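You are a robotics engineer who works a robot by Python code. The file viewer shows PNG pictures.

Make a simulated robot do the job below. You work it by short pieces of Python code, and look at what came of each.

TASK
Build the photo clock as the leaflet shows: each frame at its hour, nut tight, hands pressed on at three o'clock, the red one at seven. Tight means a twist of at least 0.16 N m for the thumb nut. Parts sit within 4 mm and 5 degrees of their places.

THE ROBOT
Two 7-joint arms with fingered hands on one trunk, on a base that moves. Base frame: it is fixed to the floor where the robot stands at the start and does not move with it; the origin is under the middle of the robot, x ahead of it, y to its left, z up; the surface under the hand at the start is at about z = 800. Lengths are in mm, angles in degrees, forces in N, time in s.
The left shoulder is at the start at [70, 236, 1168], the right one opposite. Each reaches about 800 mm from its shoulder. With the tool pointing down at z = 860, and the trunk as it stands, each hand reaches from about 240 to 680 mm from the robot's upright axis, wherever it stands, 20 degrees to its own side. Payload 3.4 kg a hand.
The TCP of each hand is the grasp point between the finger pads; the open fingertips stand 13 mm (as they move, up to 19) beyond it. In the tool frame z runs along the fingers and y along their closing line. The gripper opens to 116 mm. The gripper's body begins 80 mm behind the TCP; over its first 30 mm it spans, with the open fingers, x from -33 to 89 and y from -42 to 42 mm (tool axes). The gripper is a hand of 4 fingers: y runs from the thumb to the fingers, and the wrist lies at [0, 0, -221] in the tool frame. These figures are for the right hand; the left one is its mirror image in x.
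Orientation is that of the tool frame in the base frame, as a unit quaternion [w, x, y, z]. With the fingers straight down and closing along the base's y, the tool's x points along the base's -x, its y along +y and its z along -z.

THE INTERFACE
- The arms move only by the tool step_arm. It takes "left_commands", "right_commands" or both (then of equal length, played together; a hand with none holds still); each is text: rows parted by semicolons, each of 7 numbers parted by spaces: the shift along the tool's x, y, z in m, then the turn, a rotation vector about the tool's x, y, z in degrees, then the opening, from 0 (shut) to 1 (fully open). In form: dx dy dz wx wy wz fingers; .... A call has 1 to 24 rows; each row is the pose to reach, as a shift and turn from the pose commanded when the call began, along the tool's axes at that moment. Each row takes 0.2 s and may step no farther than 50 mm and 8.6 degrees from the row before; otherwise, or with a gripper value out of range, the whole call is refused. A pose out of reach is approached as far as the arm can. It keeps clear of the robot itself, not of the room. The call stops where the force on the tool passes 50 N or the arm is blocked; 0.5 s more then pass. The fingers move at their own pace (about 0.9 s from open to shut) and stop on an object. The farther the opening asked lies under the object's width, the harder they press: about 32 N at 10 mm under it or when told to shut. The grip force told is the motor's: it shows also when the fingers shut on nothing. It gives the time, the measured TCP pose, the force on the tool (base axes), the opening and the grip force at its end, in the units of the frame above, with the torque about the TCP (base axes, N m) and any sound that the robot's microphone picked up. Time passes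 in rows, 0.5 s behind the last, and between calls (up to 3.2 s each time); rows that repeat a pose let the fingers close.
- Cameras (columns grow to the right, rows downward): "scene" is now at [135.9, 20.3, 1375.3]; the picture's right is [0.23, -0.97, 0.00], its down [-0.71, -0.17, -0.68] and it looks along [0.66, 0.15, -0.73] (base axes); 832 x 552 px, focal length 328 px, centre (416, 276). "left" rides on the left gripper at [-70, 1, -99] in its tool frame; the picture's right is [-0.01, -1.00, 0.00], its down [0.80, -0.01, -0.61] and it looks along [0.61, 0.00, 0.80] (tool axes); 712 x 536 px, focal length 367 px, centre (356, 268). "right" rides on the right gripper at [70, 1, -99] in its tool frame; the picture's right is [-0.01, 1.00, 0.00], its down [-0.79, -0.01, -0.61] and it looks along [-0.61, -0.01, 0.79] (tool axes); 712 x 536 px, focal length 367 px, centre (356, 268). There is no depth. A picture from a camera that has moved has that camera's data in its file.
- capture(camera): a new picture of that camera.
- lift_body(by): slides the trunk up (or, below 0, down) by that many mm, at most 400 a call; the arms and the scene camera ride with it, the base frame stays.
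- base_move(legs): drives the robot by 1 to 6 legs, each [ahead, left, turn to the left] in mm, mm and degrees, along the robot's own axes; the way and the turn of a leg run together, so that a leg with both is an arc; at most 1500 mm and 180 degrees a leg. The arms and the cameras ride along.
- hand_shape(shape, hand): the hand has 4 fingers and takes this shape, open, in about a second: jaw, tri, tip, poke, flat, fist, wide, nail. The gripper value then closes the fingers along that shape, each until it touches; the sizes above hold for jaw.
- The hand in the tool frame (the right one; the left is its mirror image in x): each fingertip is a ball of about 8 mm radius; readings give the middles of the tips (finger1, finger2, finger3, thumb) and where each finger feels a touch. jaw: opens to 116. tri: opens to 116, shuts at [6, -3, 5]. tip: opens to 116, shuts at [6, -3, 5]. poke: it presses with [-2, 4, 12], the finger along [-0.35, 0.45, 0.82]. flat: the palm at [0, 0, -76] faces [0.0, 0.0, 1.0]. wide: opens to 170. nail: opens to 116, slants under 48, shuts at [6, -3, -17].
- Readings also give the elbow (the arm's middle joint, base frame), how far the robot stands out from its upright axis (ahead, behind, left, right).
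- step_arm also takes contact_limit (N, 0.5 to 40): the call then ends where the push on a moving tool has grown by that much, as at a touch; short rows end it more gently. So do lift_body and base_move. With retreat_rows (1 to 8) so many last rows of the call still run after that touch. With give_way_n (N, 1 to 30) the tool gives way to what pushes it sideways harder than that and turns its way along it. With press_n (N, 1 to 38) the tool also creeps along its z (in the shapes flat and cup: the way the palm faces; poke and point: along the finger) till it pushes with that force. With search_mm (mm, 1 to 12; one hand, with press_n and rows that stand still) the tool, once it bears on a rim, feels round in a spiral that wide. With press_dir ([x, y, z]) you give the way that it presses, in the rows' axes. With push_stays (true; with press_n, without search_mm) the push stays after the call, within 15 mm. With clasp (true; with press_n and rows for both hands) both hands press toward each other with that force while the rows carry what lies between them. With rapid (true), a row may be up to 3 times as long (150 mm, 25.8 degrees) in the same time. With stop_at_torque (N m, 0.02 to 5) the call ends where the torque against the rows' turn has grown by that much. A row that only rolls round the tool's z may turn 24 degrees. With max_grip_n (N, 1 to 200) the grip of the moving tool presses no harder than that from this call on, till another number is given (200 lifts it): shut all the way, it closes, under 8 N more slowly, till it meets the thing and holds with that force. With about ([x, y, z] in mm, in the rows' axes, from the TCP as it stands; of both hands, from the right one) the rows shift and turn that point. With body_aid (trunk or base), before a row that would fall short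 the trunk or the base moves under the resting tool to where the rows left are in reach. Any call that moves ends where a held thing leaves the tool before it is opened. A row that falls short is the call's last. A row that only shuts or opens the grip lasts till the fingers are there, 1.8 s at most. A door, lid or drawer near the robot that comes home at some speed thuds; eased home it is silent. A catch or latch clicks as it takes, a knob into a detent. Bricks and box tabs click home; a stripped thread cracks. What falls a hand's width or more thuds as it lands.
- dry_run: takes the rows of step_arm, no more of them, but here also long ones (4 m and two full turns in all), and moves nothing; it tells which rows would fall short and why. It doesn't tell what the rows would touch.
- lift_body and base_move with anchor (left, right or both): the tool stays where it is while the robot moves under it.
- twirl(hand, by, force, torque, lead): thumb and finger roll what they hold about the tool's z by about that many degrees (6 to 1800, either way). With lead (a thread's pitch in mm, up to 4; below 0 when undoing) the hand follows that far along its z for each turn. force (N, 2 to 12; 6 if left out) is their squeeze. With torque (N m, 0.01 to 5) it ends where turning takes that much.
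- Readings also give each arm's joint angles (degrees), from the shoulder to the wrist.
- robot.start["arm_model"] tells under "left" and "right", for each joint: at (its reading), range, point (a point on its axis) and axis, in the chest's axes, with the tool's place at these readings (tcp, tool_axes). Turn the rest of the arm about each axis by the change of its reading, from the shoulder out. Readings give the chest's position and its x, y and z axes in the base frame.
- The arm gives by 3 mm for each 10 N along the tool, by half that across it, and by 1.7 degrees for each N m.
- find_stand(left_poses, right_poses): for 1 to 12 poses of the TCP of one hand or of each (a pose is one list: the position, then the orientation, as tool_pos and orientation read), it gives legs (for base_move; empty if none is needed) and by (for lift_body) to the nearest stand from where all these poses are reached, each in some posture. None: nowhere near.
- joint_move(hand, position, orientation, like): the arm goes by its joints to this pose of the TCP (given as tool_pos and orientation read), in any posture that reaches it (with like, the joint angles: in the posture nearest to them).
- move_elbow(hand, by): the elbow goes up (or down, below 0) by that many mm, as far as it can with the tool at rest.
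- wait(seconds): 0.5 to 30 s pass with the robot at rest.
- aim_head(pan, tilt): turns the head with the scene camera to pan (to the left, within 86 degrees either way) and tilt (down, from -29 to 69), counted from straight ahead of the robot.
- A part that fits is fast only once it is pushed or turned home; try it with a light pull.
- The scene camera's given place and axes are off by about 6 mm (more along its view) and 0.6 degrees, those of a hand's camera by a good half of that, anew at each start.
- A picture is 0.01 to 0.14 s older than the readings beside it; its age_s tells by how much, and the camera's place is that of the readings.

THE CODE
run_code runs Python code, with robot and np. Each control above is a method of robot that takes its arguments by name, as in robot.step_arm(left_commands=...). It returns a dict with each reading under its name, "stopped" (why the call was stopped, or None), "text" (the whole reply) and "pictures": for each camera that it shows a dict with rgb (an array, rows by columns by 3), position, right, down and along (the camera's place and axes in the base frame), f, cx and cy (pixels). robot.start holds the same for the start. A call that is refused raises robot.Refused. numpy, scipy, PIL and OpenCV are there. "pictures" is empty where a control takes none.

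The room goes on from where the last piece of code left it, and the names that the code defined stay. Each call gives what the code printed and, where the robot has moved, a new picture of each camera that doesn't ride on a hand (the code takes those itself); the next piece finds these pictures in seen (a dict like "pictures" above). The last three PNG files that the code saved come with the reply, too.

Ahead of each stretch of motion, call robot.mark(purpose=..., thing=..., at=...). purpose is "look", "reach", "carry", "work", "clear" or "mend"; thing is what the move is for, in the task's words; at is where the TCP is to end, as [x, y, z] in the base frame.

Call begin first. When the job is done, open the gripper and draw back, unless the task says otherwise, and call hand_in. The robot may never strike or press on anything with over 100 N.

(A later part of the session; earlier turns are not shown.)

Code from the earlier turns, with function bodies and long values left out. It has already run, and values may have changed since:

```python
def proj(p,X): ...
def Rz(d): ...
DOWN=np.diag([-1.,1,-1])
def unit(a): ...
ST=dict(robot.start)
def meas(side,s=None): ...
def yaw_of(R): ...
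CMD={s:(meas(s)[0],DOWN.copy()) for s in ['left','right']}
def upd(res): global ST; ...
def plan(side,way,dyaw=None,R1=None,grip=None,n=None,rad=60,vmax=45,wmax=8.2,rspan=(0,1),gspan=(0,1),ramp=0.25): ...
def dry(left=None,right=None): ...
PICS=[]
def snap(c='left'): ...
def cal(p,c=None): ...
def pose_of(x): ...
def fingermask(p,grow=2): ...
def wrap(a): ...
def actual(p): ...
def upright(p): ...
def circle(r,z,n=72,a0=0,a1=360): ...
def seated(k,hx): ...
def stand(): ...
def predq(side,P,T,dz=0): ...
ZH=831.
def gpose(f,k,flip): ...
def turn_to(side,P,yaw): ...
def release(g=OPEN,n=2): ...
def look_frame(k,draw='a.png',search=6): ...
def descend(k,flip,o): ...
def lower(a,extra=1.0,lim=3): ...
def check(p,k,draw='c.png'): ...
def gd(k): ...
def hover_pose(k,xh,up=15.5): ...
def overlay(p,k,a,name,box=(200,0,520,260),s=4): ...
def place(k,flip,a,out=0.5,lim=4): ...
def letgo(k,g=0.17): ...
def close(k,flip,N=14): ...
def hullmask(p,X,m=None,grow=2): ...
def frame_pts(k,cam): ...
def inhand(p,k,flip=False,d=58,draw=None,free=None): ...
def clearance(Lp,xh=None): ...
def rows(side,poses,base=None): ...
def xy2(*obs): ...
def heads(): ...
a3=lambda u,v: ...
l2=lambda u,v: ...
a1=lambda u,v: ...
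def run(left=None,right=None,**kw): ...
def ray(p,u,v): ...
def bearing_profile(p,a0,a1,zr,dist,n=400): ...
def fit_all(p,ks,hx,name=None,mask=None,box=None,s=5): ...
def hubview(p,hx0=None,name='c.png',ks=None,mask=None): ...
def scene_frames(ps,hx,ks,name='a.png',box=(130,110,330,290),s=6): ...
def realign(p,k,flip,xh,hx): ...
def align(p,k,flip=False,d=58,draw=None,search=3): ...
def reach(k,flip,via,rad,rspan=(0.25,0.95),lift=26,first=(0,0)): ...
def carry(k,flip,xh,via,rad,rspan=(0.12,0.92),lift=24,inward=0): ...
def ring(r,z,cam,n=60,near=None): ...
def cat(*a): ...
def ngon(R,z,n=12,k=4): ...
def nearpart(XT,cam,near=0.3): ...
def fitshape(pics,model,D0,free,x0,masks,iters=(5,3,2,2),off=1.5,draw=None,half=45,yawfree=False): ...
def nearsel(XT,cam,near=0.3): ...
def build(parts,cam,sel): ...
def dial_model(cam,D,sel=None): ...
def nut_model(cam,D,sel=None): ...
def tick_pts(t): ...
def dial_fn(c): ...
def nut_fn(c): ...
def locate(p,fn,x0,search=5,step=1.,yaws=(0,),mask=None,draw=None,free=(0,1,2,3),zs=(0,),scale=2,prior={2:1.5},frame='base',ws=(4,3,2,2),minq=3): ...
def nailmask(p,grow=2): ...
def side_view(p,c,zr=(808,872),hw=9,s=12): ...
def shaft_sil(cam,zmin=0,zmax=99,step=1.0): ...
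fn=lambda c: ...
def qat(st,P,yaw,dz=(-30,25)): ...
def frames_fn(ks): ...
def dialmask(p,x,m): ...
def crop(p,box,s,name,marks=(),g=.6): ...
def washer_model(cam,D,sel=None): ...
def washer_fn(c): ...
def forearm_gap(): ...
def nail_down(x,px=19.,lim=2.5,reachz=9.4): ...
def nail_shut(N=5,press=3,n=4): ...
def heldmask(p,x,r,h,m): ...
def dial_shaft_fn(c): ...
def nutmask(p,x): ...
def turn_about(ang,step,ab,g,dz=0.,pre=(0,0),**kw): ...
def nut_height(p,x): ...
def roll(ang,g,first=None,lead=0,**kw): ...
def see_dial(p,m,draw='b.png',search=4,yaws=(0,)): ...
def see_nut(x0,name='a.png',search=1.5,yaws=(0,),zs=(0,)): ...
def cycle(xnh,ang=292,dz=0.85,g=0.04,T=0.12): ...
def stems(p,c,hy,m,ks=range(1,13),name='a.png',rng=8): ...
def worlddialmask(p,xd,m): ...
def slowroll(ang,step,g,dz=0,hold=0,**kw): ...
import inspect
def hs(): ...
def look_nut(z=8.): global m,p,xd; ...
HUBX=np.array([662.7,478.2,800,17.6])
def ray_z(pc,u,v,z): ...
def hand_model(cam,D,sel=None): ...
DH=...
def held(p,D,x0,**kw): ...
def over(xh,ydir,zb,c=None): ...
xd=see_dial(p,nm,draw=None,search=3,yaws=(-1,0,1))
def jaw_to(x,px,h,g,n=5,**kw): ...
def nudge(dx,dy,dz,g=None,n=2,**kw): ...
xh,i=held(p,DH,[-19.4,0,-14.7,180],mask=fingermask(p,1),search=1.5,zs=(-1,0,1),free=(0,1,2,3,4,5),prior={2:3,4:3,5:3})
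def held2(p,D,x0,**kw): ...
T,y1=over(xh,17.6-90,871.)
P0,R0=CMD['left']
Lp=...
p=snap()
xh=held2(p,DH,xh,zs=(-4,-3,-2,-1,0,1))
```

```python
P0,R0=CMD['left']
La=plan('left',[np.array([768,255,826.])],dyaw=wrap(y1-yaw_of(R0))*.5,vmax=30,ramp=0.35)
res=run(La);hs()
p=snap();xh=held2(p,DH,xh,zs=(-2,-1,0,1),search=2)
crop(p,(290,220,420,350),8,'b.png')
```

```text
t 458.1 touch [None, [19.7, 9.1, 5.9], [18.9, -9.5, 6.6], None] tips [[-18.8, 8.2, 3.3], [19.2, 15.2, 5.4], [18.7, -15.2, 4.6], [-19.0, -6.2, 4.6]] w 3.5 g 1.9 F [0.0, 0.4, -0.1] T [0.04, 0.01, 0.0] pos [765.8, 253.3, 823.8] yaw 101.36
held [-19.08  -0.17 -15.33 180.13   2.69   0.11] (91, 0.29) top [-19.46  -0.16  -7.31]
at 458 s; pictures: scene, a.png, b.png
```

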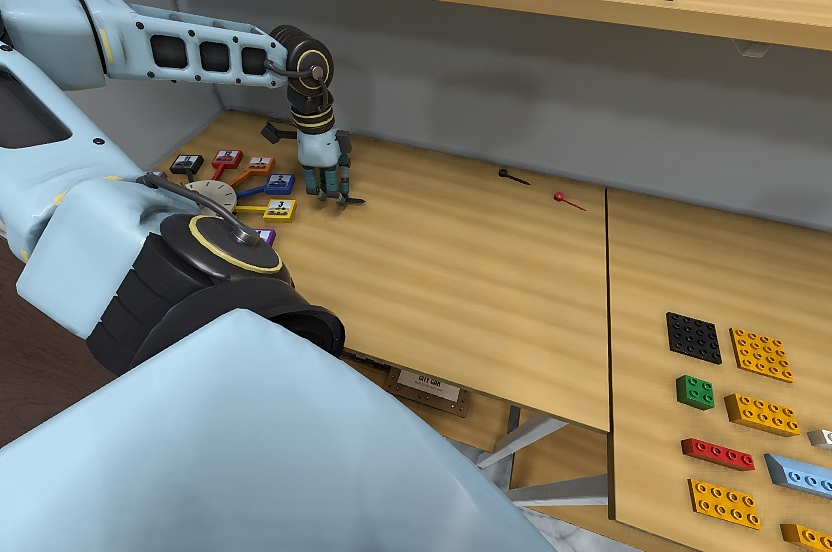

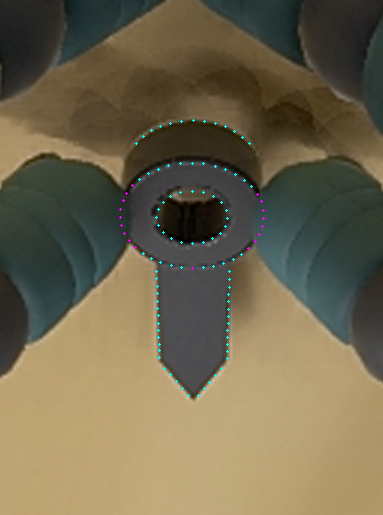

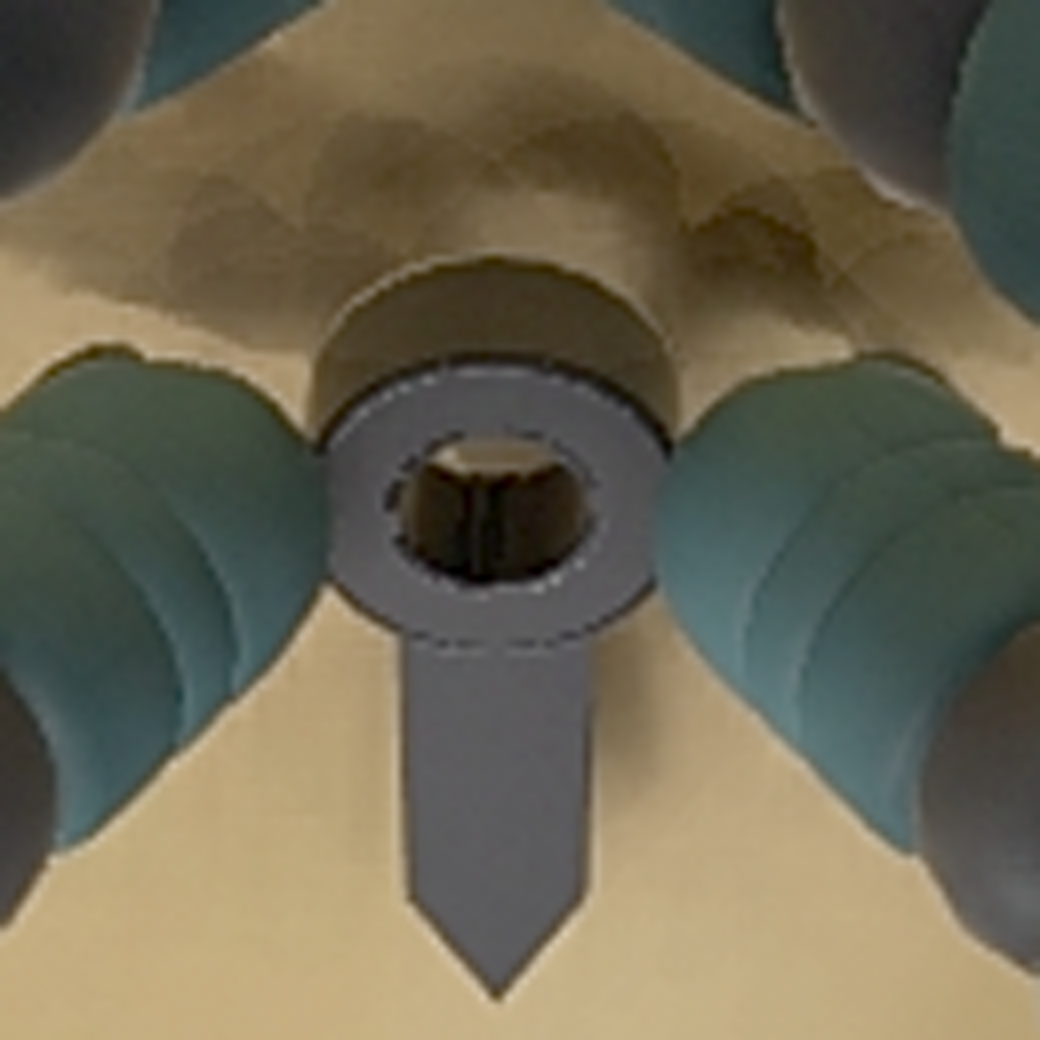

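```python
P0,R0=CMD['left'];T,y1=over(xh,17.6-90,871.5)
Lp=plan('left',[[750,290,839],[733,330,848],[704,395,893],T+[0,0,3],T],dyaw=wrap(y1-yaw_of(R0)),rad=30,vmax=32,rspan=(0.0,0.8),ramp=0.3)
print(len(Lp),clearance(Lp))
res=run(Lp);hs()
def see_fit(D,xh,name='b.png',box=(290,190,420,350),**kw):
    """held clock hand and dial from one picture"""
    global p,xd
    p=snap();xh=held2(p,D,xh,**kw);fm=fingermask(p);q=upright(p);t,R=pose_of(xh)
    m=hullmask(q,np.vstack([circle(D['R']+1,0,16)[0],circle(D['R']+1,D['h']+2,16)[0]])@R.T+t,fm)
    m=hullmask(q,np.array([[0,D['w']+1,0],[0,-D['w']-1,0],[D['L']+1,D['w']+1,0],[D['L']+1,-D['w']-1,2]])@R.T+t,m)
    m=hullmask(cal(p),np.vstack([circle(16,24,16)[0],circle(16,38,16)[0]])+HUBX[:3],m)
    xd=see_dial(p,m,draw=None,search=3,yaws=(-1,0,1));Pa,Ra=actual(p);U=Ra@DOWN;W=Pa+U@xh[:3];e=U.T@(W-xd[:3])
    dirw=yaw_of(Ra)+xh[3]
    print('boss foot - dial centre, upright tool axes',e[:2].round(2),'foot z %.1f'%(812.3+W[2]-xd[2]),'blade %.1f  vs dial ticks %.1f'%(wrap(dirw),(dirw-xd[3]+15)%30-15))
    c=np.r_[xd[:2],xd[2]-12.3];pc=cal(p)
    mk=[(proj(pc,np.vstack([circle(r,z,24)[0] for r,z in ((1.5,65.5),(3,58.5),(4,48.5))])+c),(255,0,255)),(proj(pc,circle(15.05,36.6,48)[0]+c),(0,255,255))]
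    crop(p,box,8,name,marks=mk);return xh,e
xh,e=see_fit(DH,xh)
```

```text
11 ('shaft 7 shelf 18 ymax 590', np.float64(6.825554450641562))
t 461.1 touch [None, [18.9, 8.8, 7.0], [19.3, -9.5, 7.8], None] tips [[-18.8, 8.2, 3.3], [19.2, 15.2, 5.4], [18.7, -15.2, 4.6], [-19.0, -6.2, 4.6]] w 3.4 g 1.3 F [-0.1, 0.3, -0.5] T [-0.02, 0.05, -0.01] pos [658.7, 499.2, 883.0] yaw 106.99
held [-18.64  -0.12 -15.04 180.23   3.35  -0.64] (92, 0.23) top [-19.11  -0.22  -7.03]
dial [663.33 477.5  813.05 -11.8 ] (120, 0.31)
boss foot - dial centre, upright tool axes [ 3.62 -2.19] foot z 866.9 blade -72.8  vs dial ticks -1.0
at 461 s; pictures: scene, a.png, b.png
```

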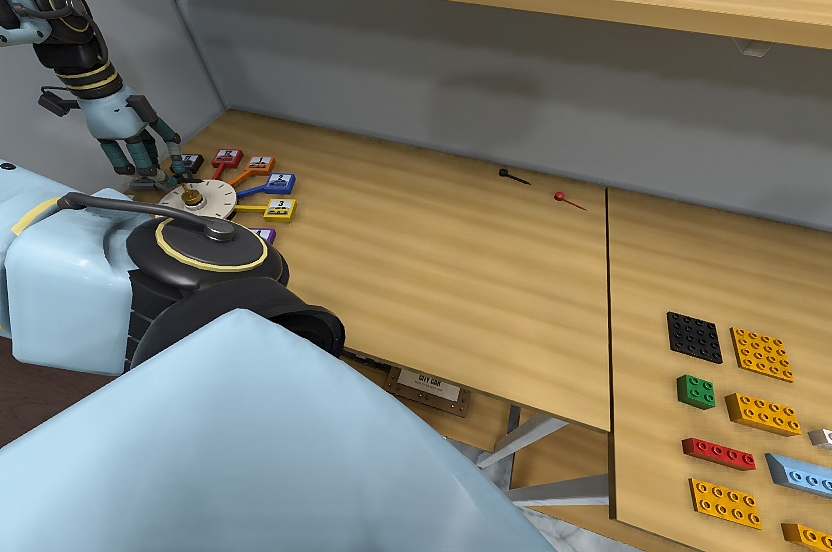

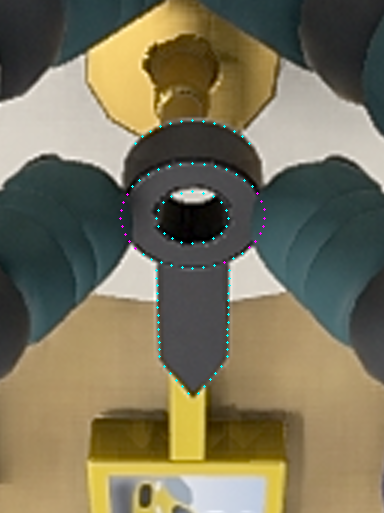

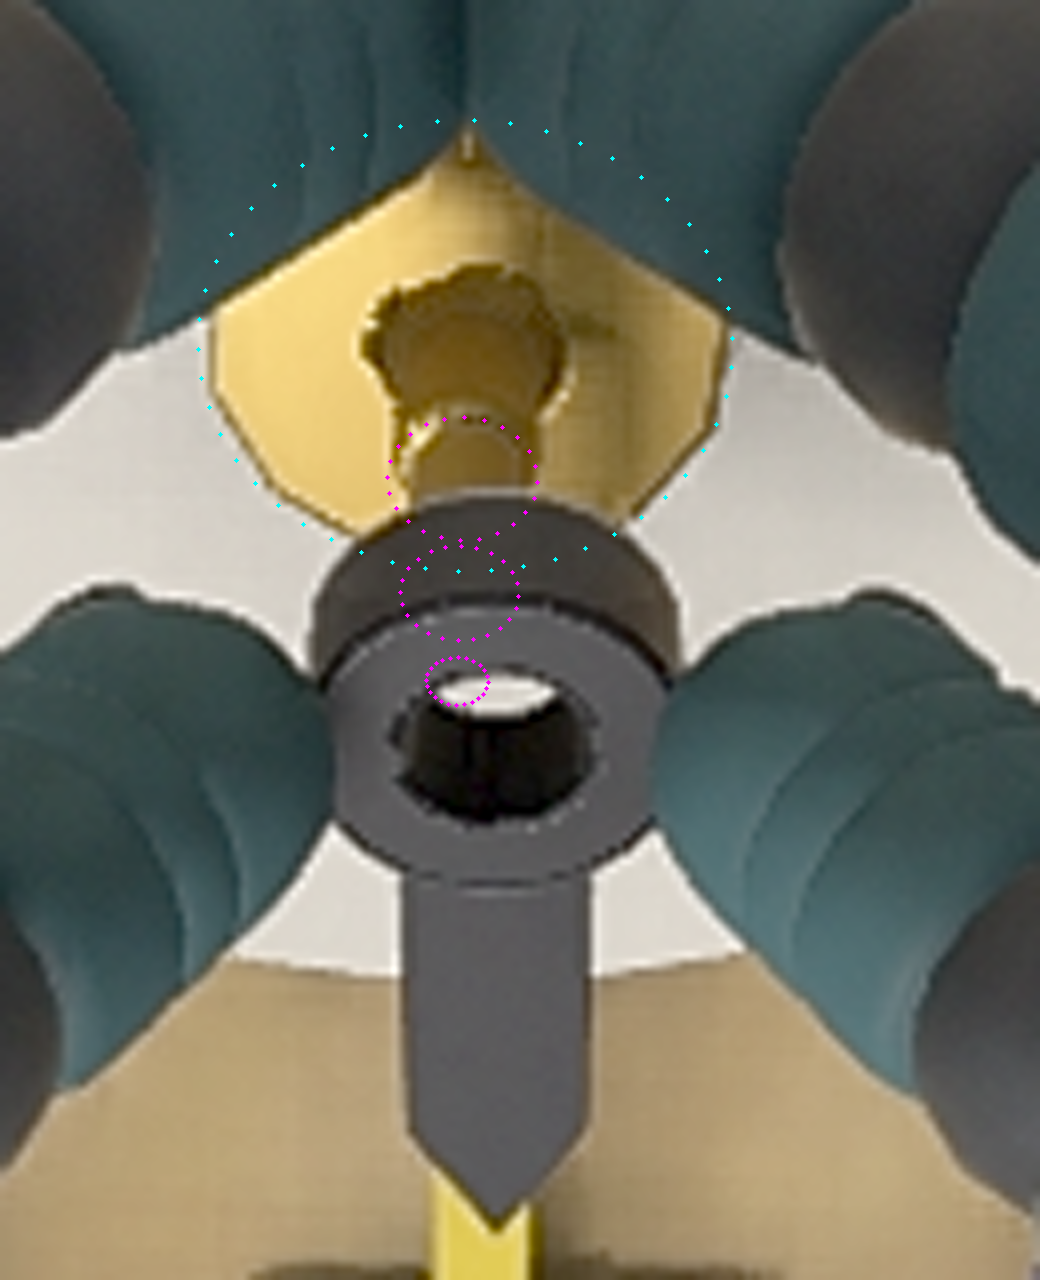

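```python
q=[k for k in PICS if k['cam']=='left' and abs(k['tool'][0][2]-860.1)<.05][-1];print(q['id'])
xq=see_dial(q,nailmask(q),draw=None,search=3,yaws=(-1,0,1));c=np.r_[xq[:2],xq[2]-12.3];pc=cal(q)
mk=[(proj(pc,np.vstack([circle(r,z,24)[0] for r,z in ((1.5,65.5),(3,58.5),(4,48.5))])+c),(255,0,255)),(proj(pc,circle(15.05,36.6,48)[0]+c),(0,255,255))]
crop(q,(305,245,395,325),14,'a.png',marks=mk)
print(CMD['left'][0],meas('left')[0],actual(p)[0])
```

```text
186
dial [662.09 478.26 814.11 -11.85] (143, 0.41)
[656.8  496.35 886.83] [658.7 499.2 883. ] [658.3  499.49 882.65]
at 461 s; pictures: a.png
```

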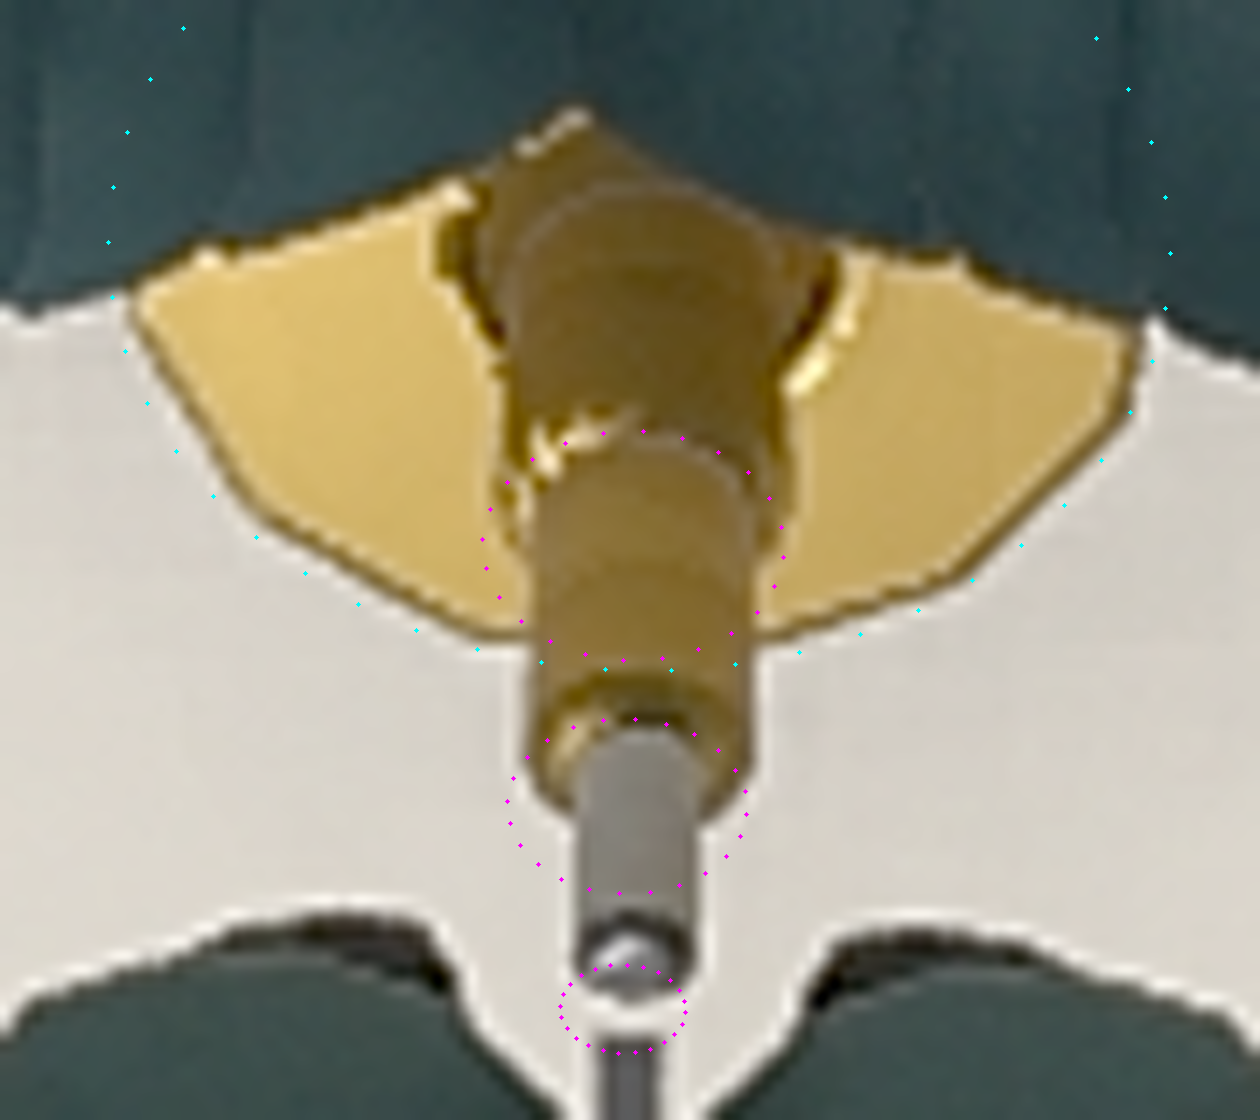

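```python
r=robot.capture(camera='left');print([k for k in r if k not in('pictures',)][:40]);print({k:r[k] for k in r if k in('t','left_tool_pos','left_joint angles')});print(ST['left_joint angles'],ST['left_elbow'],ST['chest position'])
SH=[(1.5,63.8),(3,56.5),(4,47.3)]
src=inspect.getsource(see_fit).replace("((1.5,65.5),(3,58.5),(4,48.5))","SH");exec(src)
xh,e=see_fit(DH,xh);print(actual(p)[0])
```

```text
['stopped', 'text', 'taken']
{}
[53.7, 141.6, -78.5, 93.7, -62.0, 76.4, -1.5] [380.0, 381.7, 1160.8] [242.1, -31.5, 1040.7]
held [-18.19  -0.13 -14.51 180.25   3.6   -0.64] (91, 0.22) top [-18.69  -0.22  -6.5 ]
dial [663.33 477.5  813.05 -11.8 ] (120, 0.31)
boss foot - dial centre, upright tool axes [ 4.07 -2.19] foot z 867.5 blade -72.7  vs dial ticks -0.9
[658.3  499.49 882.65]
at 461 s; pictures: a.png, b.png
```

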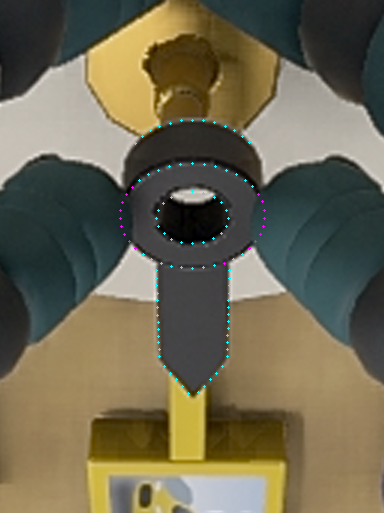

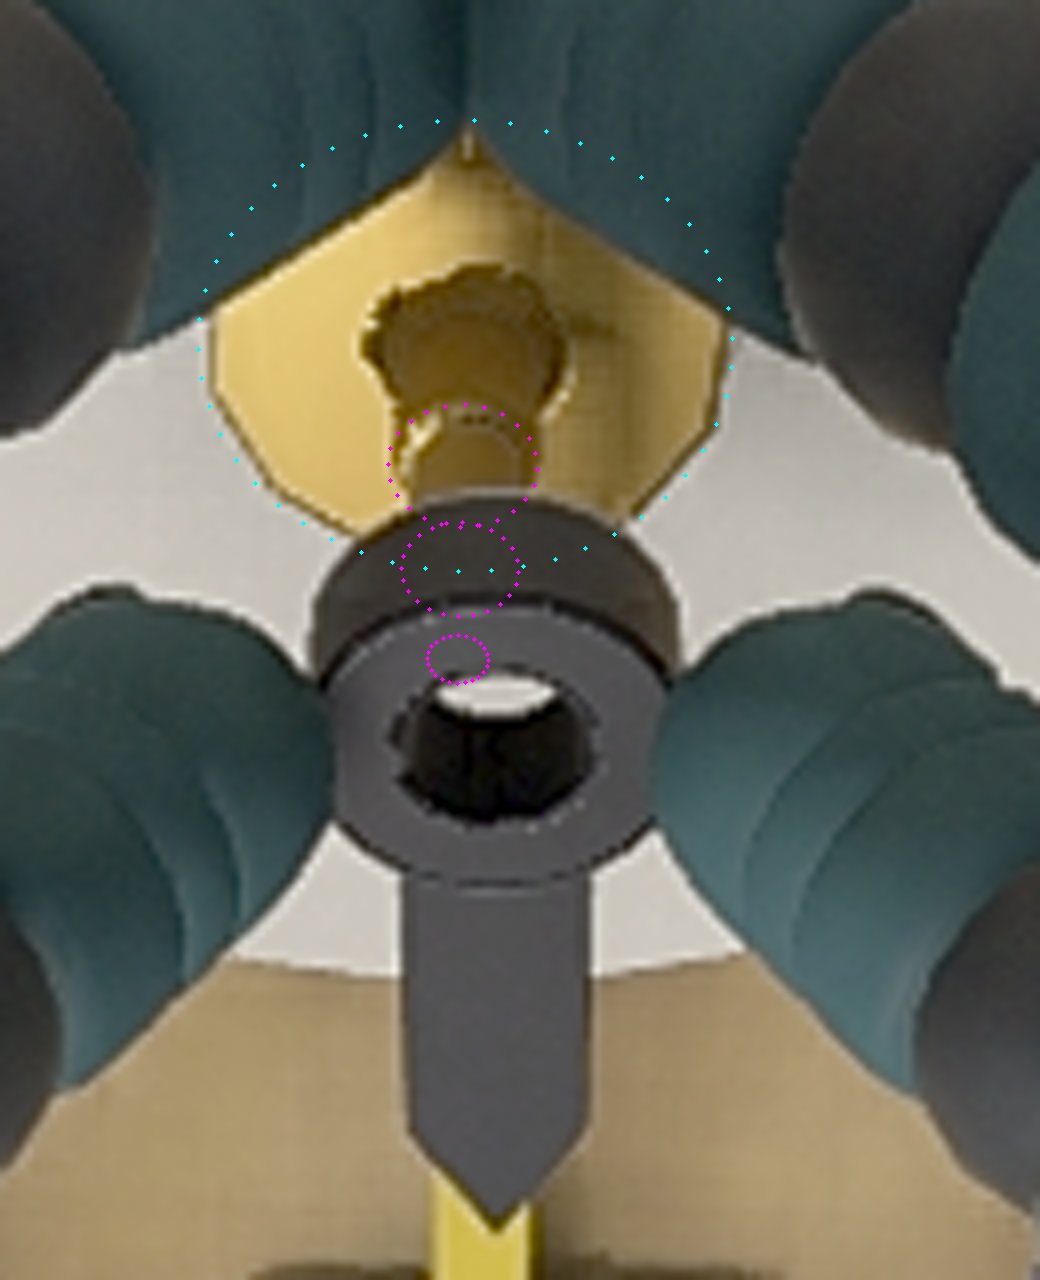

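```python
robot.mark(purpose='carry',thing='short black hour hand (onto the shaft, at 3)',at=[657.,496.,853.])
res=nudge(-2.8,1.5,-1.0,n=2);hs()
def fitH(): 
    x0=np.r_[xh[:2],ZH,xh[3:]];return see_fit(DC,x0,zs=(0,),prior={2:.25,4:6,5:3})
ZH=-15.1;DC=DH
xh,e=fitH();print(actual(p)[0],CMD['left'][0])
```

```text
t 461.9 touch [None, [18.5, 9.0, 7.3], [18.8, -9.3, 8.6], None] tips [[-18.8, 8.2, 3.3], [19.2, 15.2, 5.4], [18.7, -15.2, 4.6], [-19.0, -6.2, 4.6]] w 3.4 g 2.0 F [-0.4, 0.6, -1.4] T [-0.01, 0.02, 0.02] pos [657.2, 494.1, 882.5] yaw 106.99
held [-18.66  -0.11 -15.08 180.27   3.32  -0.69] (93, 0.24) top [-19.12  -0.21  -7.07]
dial [663.55 478.2  813.35 -11.77] (120, 0.28)
boss foot - dial centre, upright tool axes [0.41 0.04] foot z 866.4 blade -72.7  vs dial ticks -0.9
[657.4  496.49 882.43] [656.21 493.23 885.83]
at 462 s; pictures: scene, a.png, b.png
```

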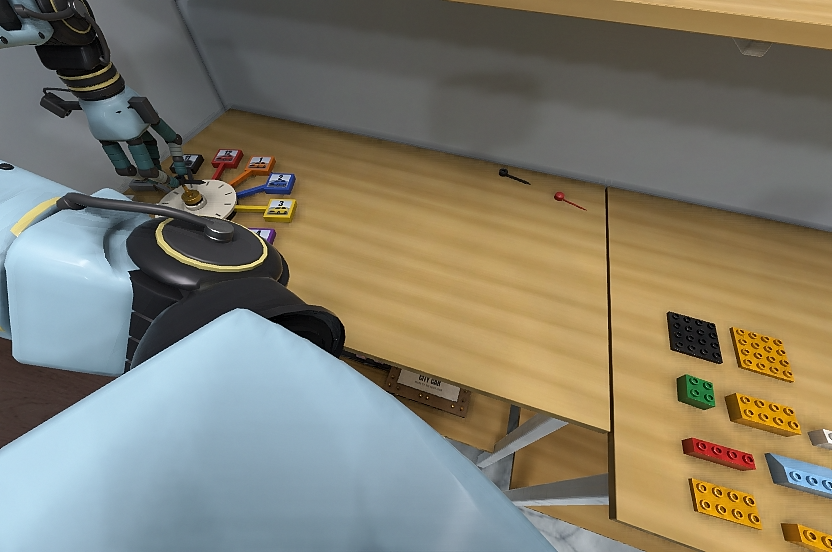

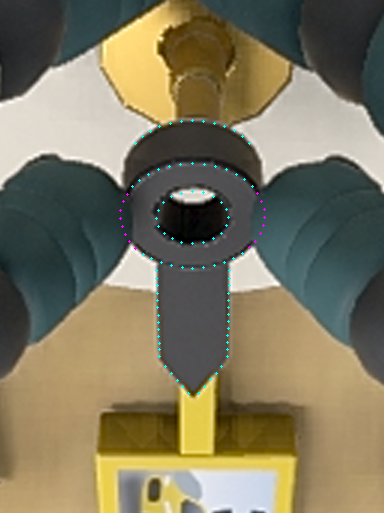

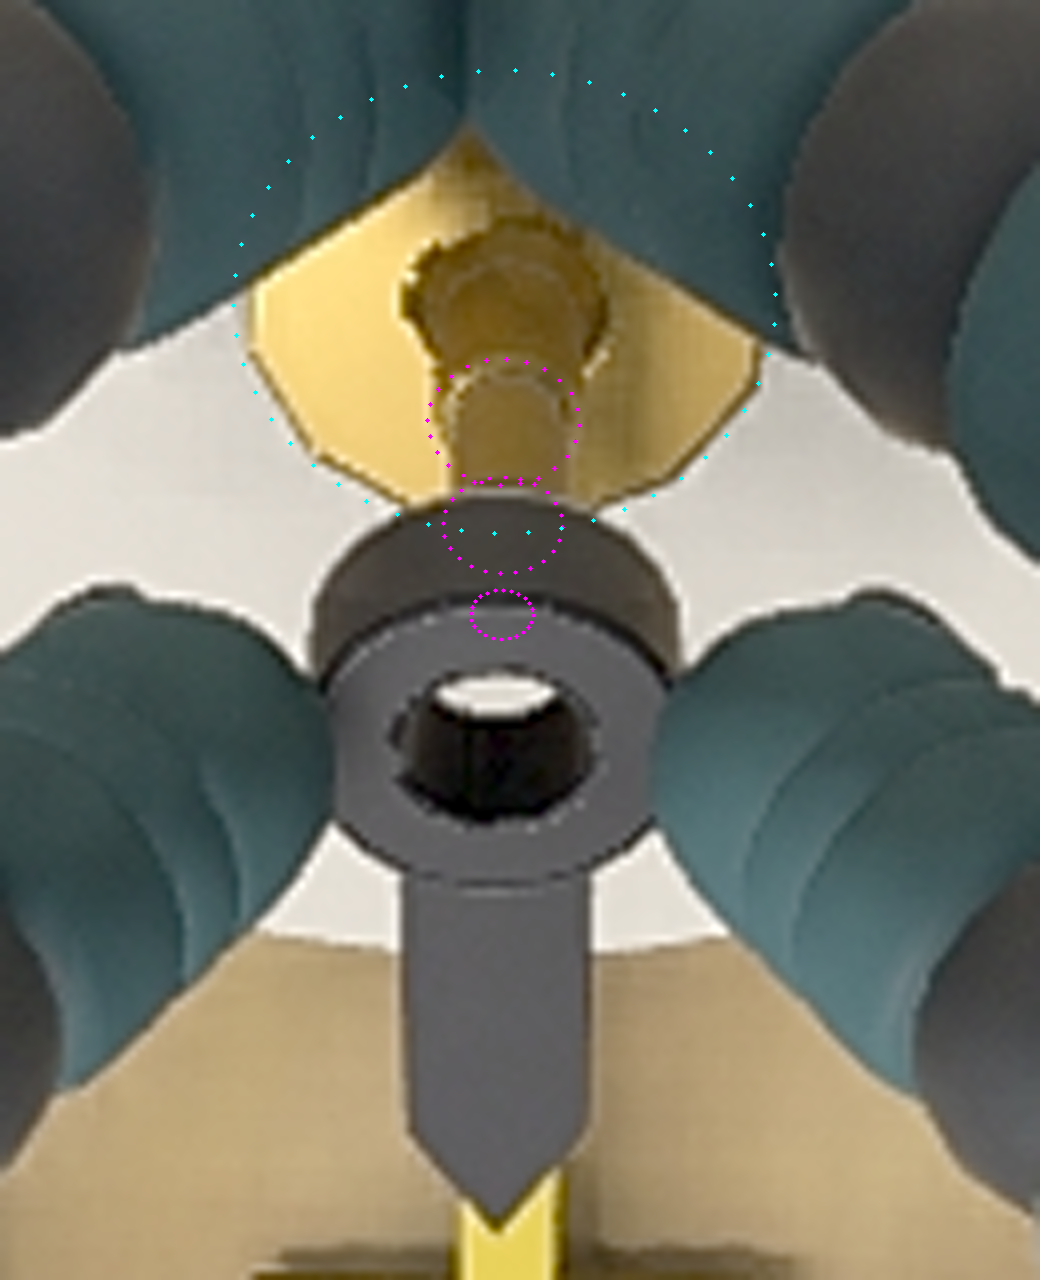

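```python
P0,R0=CMD['left'];d=R0@DOWN@np.array([-.4,-.35,0]);d[2]=0
res=run([(P0+d-[0,0,z],R0,0.) for z in (2,6,10,14,16.5)],contact_limit=2.5);hs()
xh,e=fitH();print(actual(p)[0],CMD['left'][0])
```

```text
t 463.4 touch [None, [18.7, 8.3, 7.5], [19.4, -8.7, 7.7], None] tips [[-18.8, 8.2, 3.3], [19.2, 15.2, 5.4], [18.7, -15.2, 4.6], [-19.0, -6.2, 4.6]] w 3.4 g 1.1 F [0.8, 0.7, 0.7] T [0.02, 0.03, 0.03] pos [655.5, 493.8, 868.0] yaw 106.99
held [-17.29  -0.21 -15.11 179.92  10.74  -0.64] (87, 0.21) top [-18.79  -0.3   -7.23]
dial [662.86 479.44 812.9  -11.81] (121, 0.35)
boss foot - dial centre, upright tool axes [0.73 0.15] foot z 850.5 blade -73.1  vs dial ticks -1.3
[656.91 496.66 866.16] [656.67 492.95 869.33]
at 463 s; pictures: scene, a.png, b.png
```

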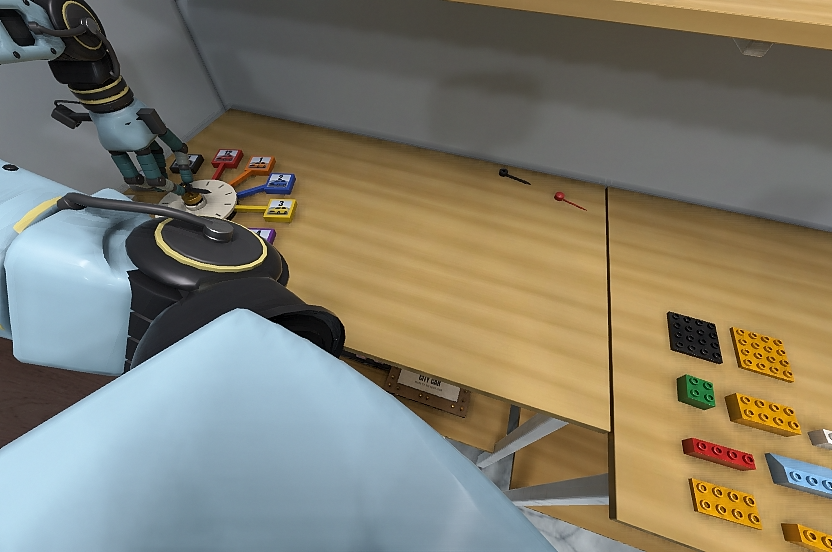

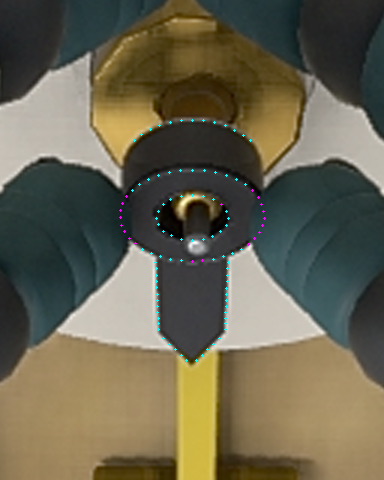

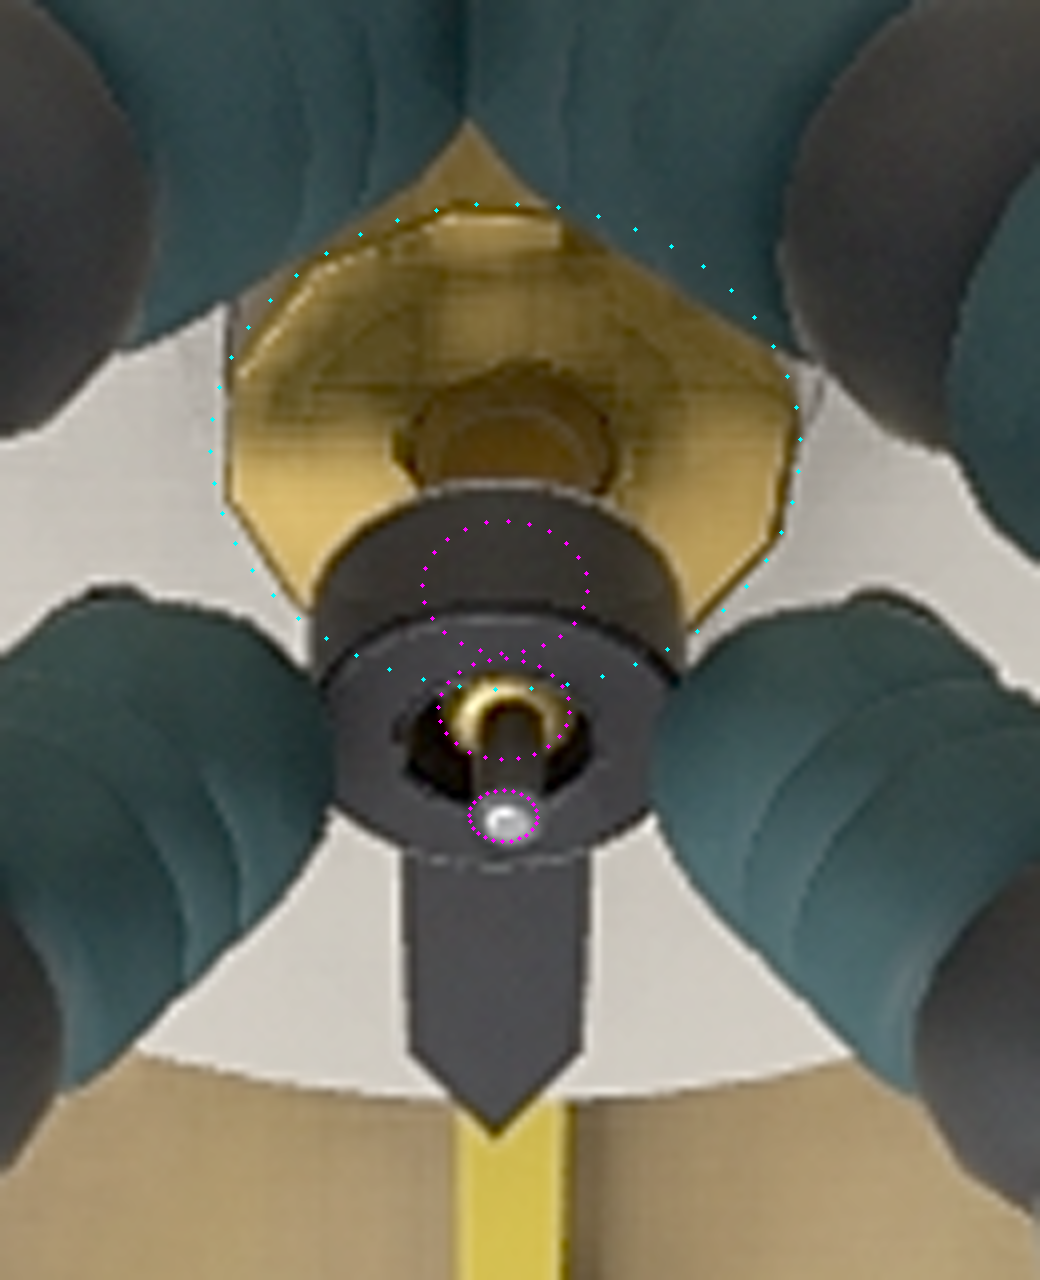

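```python
P0,R0=CMD['left'];d=R0@DOWN@np.array([.5,-.55,0]);d[2]=0
res=run([(P0+d-[0,0,z],R0,0.) for z in (1,2.5,4,5.5,7,8.5,10,11.5,12.5)],contact_limit=2.2)
if res['stopped']: CMD['left']=(np.r_[(P0+d)[:2],CMD['left'][0][2]],R0)
hs()
xh=held2(snap(),DH,np.r_[-18.8,-.2,-15.1,180,3,0],zs=(-1,0,1,2,3),prior={2:1.5,4:8,5:3})
ZH=xh[2];xh,e=fitH();print(actual(p)[0],CMD['left'][0])
```

```text
STOPPED stopped in row 9 (left hand): the force on the tool changed by as much as was asked; the commanded pose now lies on the row's line, as far along as the tool got
t 466.0 touch [None, [17.0, 8.8, 8.0], [18.5, -8.8, 7.8], None] tips [[-18.8, 8.2, 3.3], [19.2, 13.7, 4.5], [18.7, -15.2, 4.6], [-19.0, -6.2, 4.6]] w 3.6 g 1.3 F [0.7, 1.2, 0.4] T [-0.01, -0.03, -0.04] pos [656.6, 493.4, 856.8] yaw 106.99
held [-17.01  -0.79 -16.09 179.1    2.21   1.24] (88, 0.29) top [-17.32  -0.62  -8.07]
held [-17.01  -0.83 -16.09 179.03   2.2    1.56] (87, 0.26) top [-17.31  -0.61  -8.08]
dial [663.56 477.52 813.94 -11.83] (121, 0.42)
boss foot - dial centre, upright tool axes [ 1.03 -0.74] foot z 839.0 blade -74.0  vs dial ticks -2.1
[657.89 494.86 856.64] [657.04 493.59 856.8 ]
at 466 s; pictures: scene, a.png, b.png
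```

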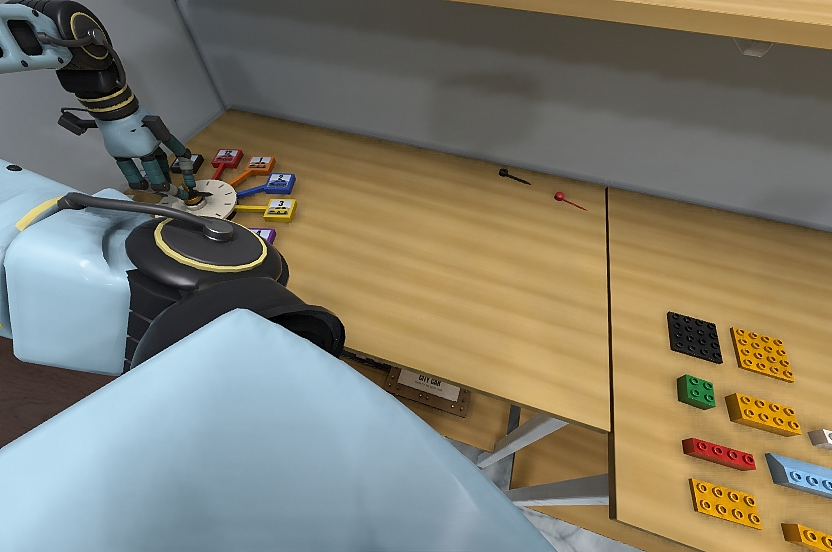

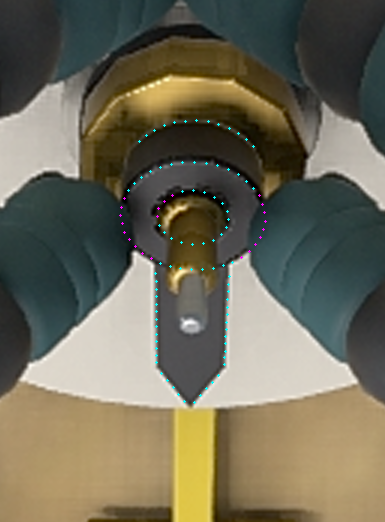

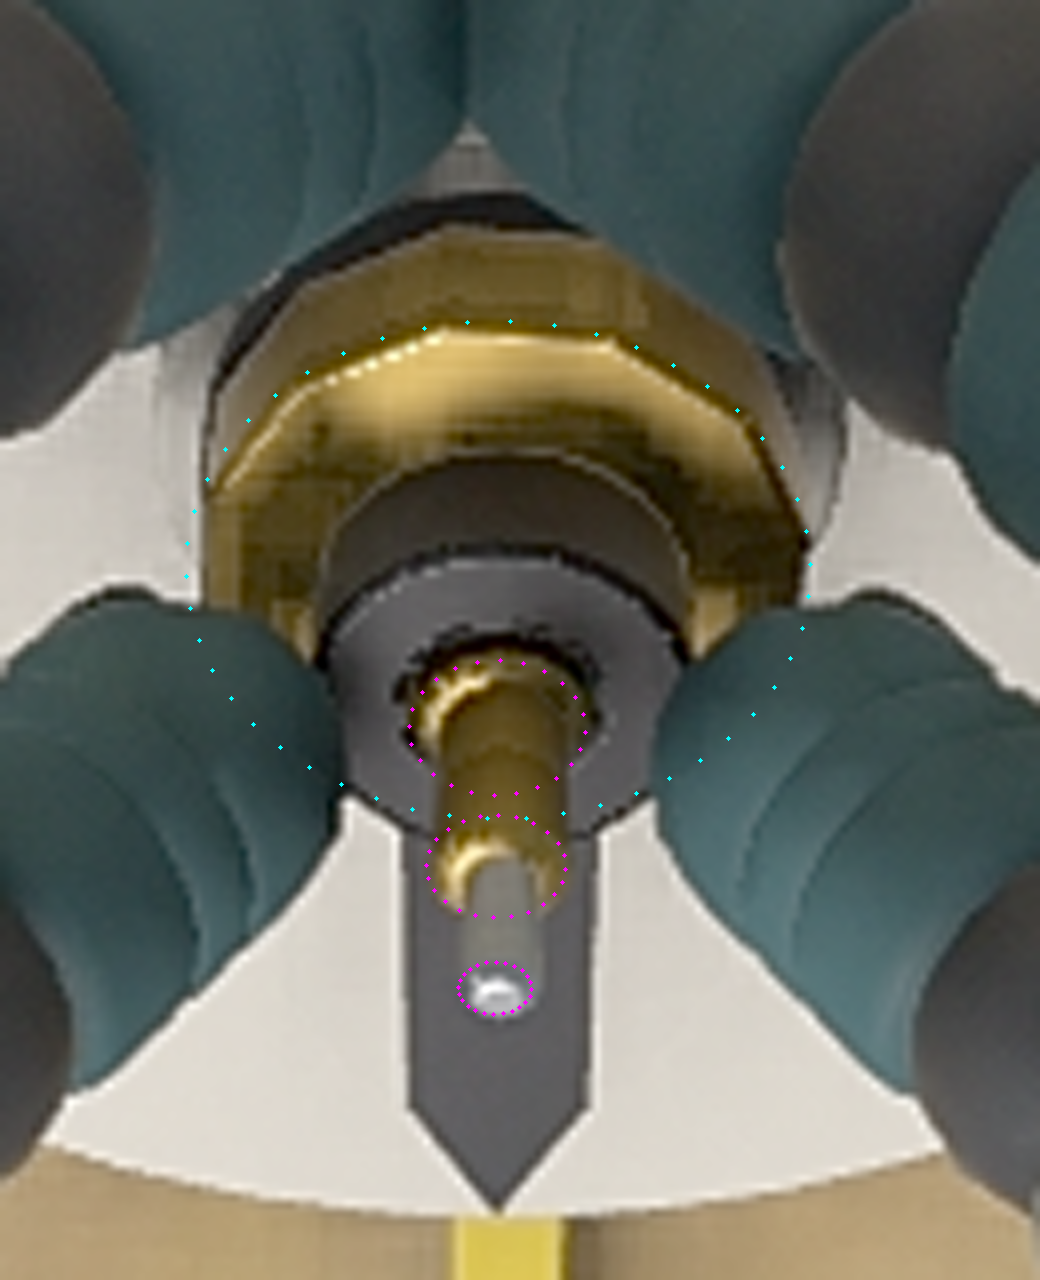

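```python
def extra(res): return {k:v for k,v in res.items() if k not in robot.start and k not in('pictures','text','left_touch') and 'allow' not in k}
print(extra(res))
robot.mark(purpose='work',thing='short black hour hand (press on at 3)',at=[657.,494.,854.])
P0,R0=CMD['left'];C=P0+R0@[17.2,0,0];R1=Rz(1.7)@R0;P1=C-R1@[17.2,0,0]+R1@DOWN@[.8,0,0]
res=run([(P1,R1,0.)]*2,max_grip_n=12);hs();print(extra(res))
xh=held2(snap(),DH,xh,zs=(-1,0,1),prior={2:1.5,4:8,5:3});ZH=xh[2];xh,e=fitH()
```

```text
{'heard': 'snap', 'stopped in row 9 (left hand)': "the force on the tool changed by as much as was asked; the commanded pose now lies on the row's line, as far along as the tool got"}
t 466.7 touch [None, [16.9, 8.5, 9.3], [18.2, -9.0, 8.8], None] tips [[-18.8, 7.2, 3.5], [19.0, 12.4, 4.7], [18.9, -12.8, 4.5], [-18.7, -5.1, 3.5]] w 2.4 g 5.5 F [0.4, -1.7, 2.2] T [-0.03, -0.06, -0.01] pos [657.4, 494.2, 857.0] yaw 108.64
{}
held [-17.21  -0.56 -17.23 177.53   2.07   1.93] (76, 0.21) top [-17.48  -0.28  -9.22]
held [-17.21  -0.58 -17.24 177.5    2.07   2.03] (76, 0.21) top [-17.49  -0.28  -9.22]
dial [663.27 478.45 813.42 -11.86] (117, 0.33)
boss foot - dial centre, upright tool axes [ 0.89 -0.69] foot z 838.9 blade -73.9  vs dial ticks -2.0
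at 467 s; pictures: scene, a.png, b.png
```

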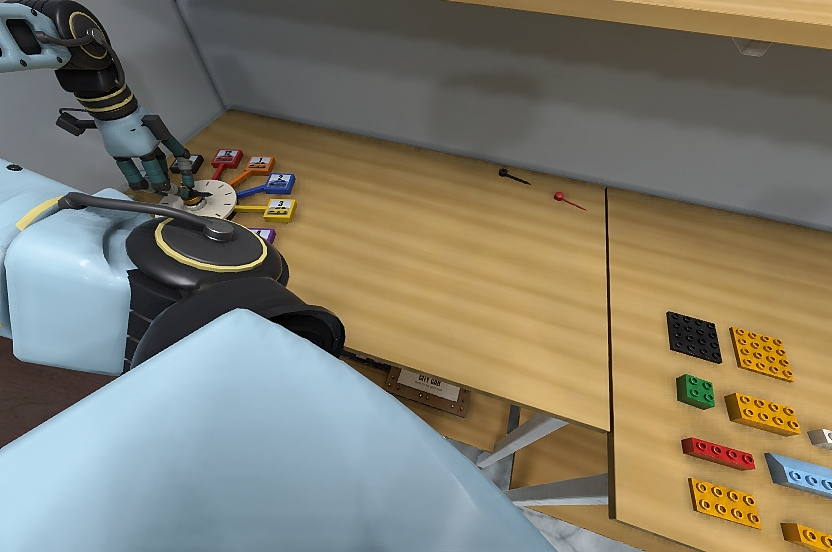

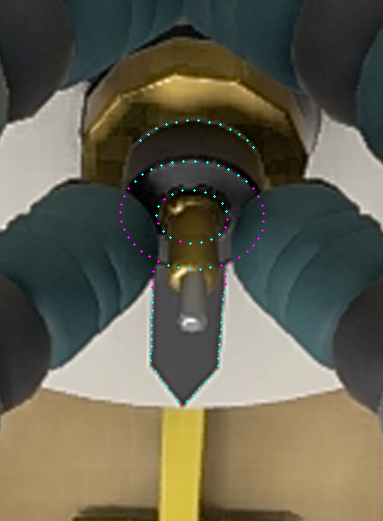

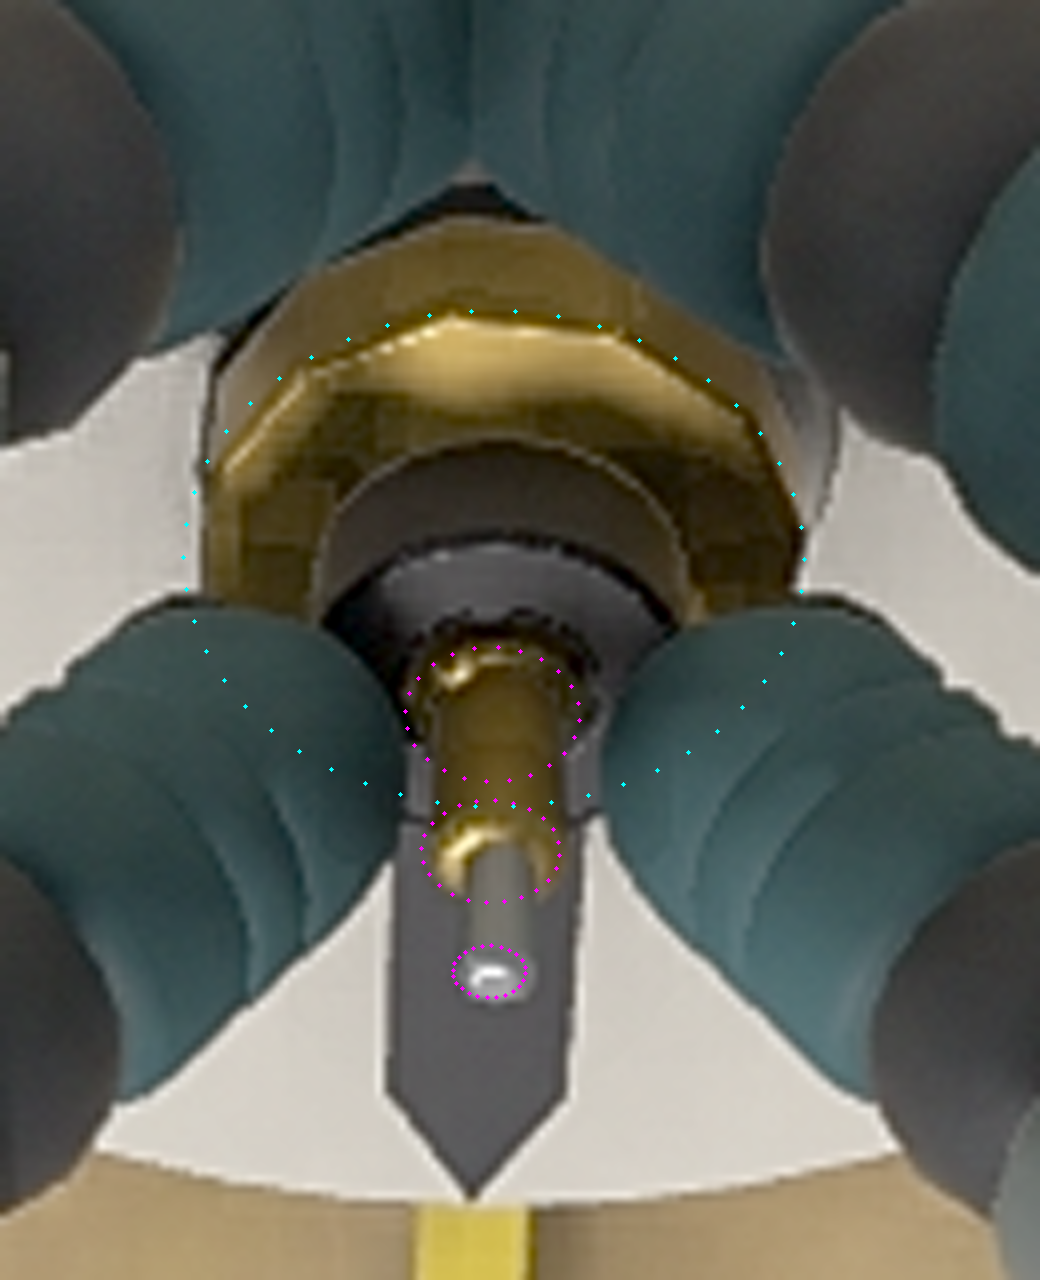

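```python
P0,R0=CMD['left']
res=run([(P0-[0,0,z],R0,0.) for z in (1,2,3,3.6)],contact_limit=8);hs();print(extra(res))
xh=held2(snap(),DH,xh,zs=(-1,0,1,2),prior={2:1.5,4:8,5:3});ZH=xh[2];xh,e=fitH();print(CMD['left'][0],actual(p)[0])
```

```text
STOPPED stopped in row 4 (left hand): the force on the tool changed by as much as was asked; the commanded pose now lies on the row's line, as far along as the tool got
t 468.3 touch [None, [18.4, 8.2, 10.9], [18.5, -9.3, 10.9], None] tips [[-18.8, 6.6, 3.9], [19.0, 7.4, 2.3], [19.4, -9.0, 3.1], [-18.5, -3.9, 2.9]] w 2.2 g 11.9 F [0.2, -2.2, 2.7] T [-0.07, -0.01, -0.02] pos [656.1, 494.0, 858.7] yaw 108.71
{'stopped in row 4 (left hand)': "the force on the tool changed by as much as was asked; the commanded pose now lies on the row's line, as far along as the tool got"}
held [-17.69  -0.91 -18.55 177.07   1.84   3.23] (48, 0.26) top [-17.93  -0.45 -10.54]
held [-17.72  -0.96 -18.56 177.01   1.84   3.63] (48, 0.24) top [-17.95  -0.43 -10.55]
dial [662.34 478.37 814.08 -11.76] (114, 0.32)
boss foot - dial centre, upright tool axes [ 0.36 -1.  ] foot z 838.4 blade -74.3  vs dial ticks -2.5
[656.1 494.  858.7] [656.33 495.82 858.6 ]
at 468 s; pictures: scene, a.png, b.png
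```

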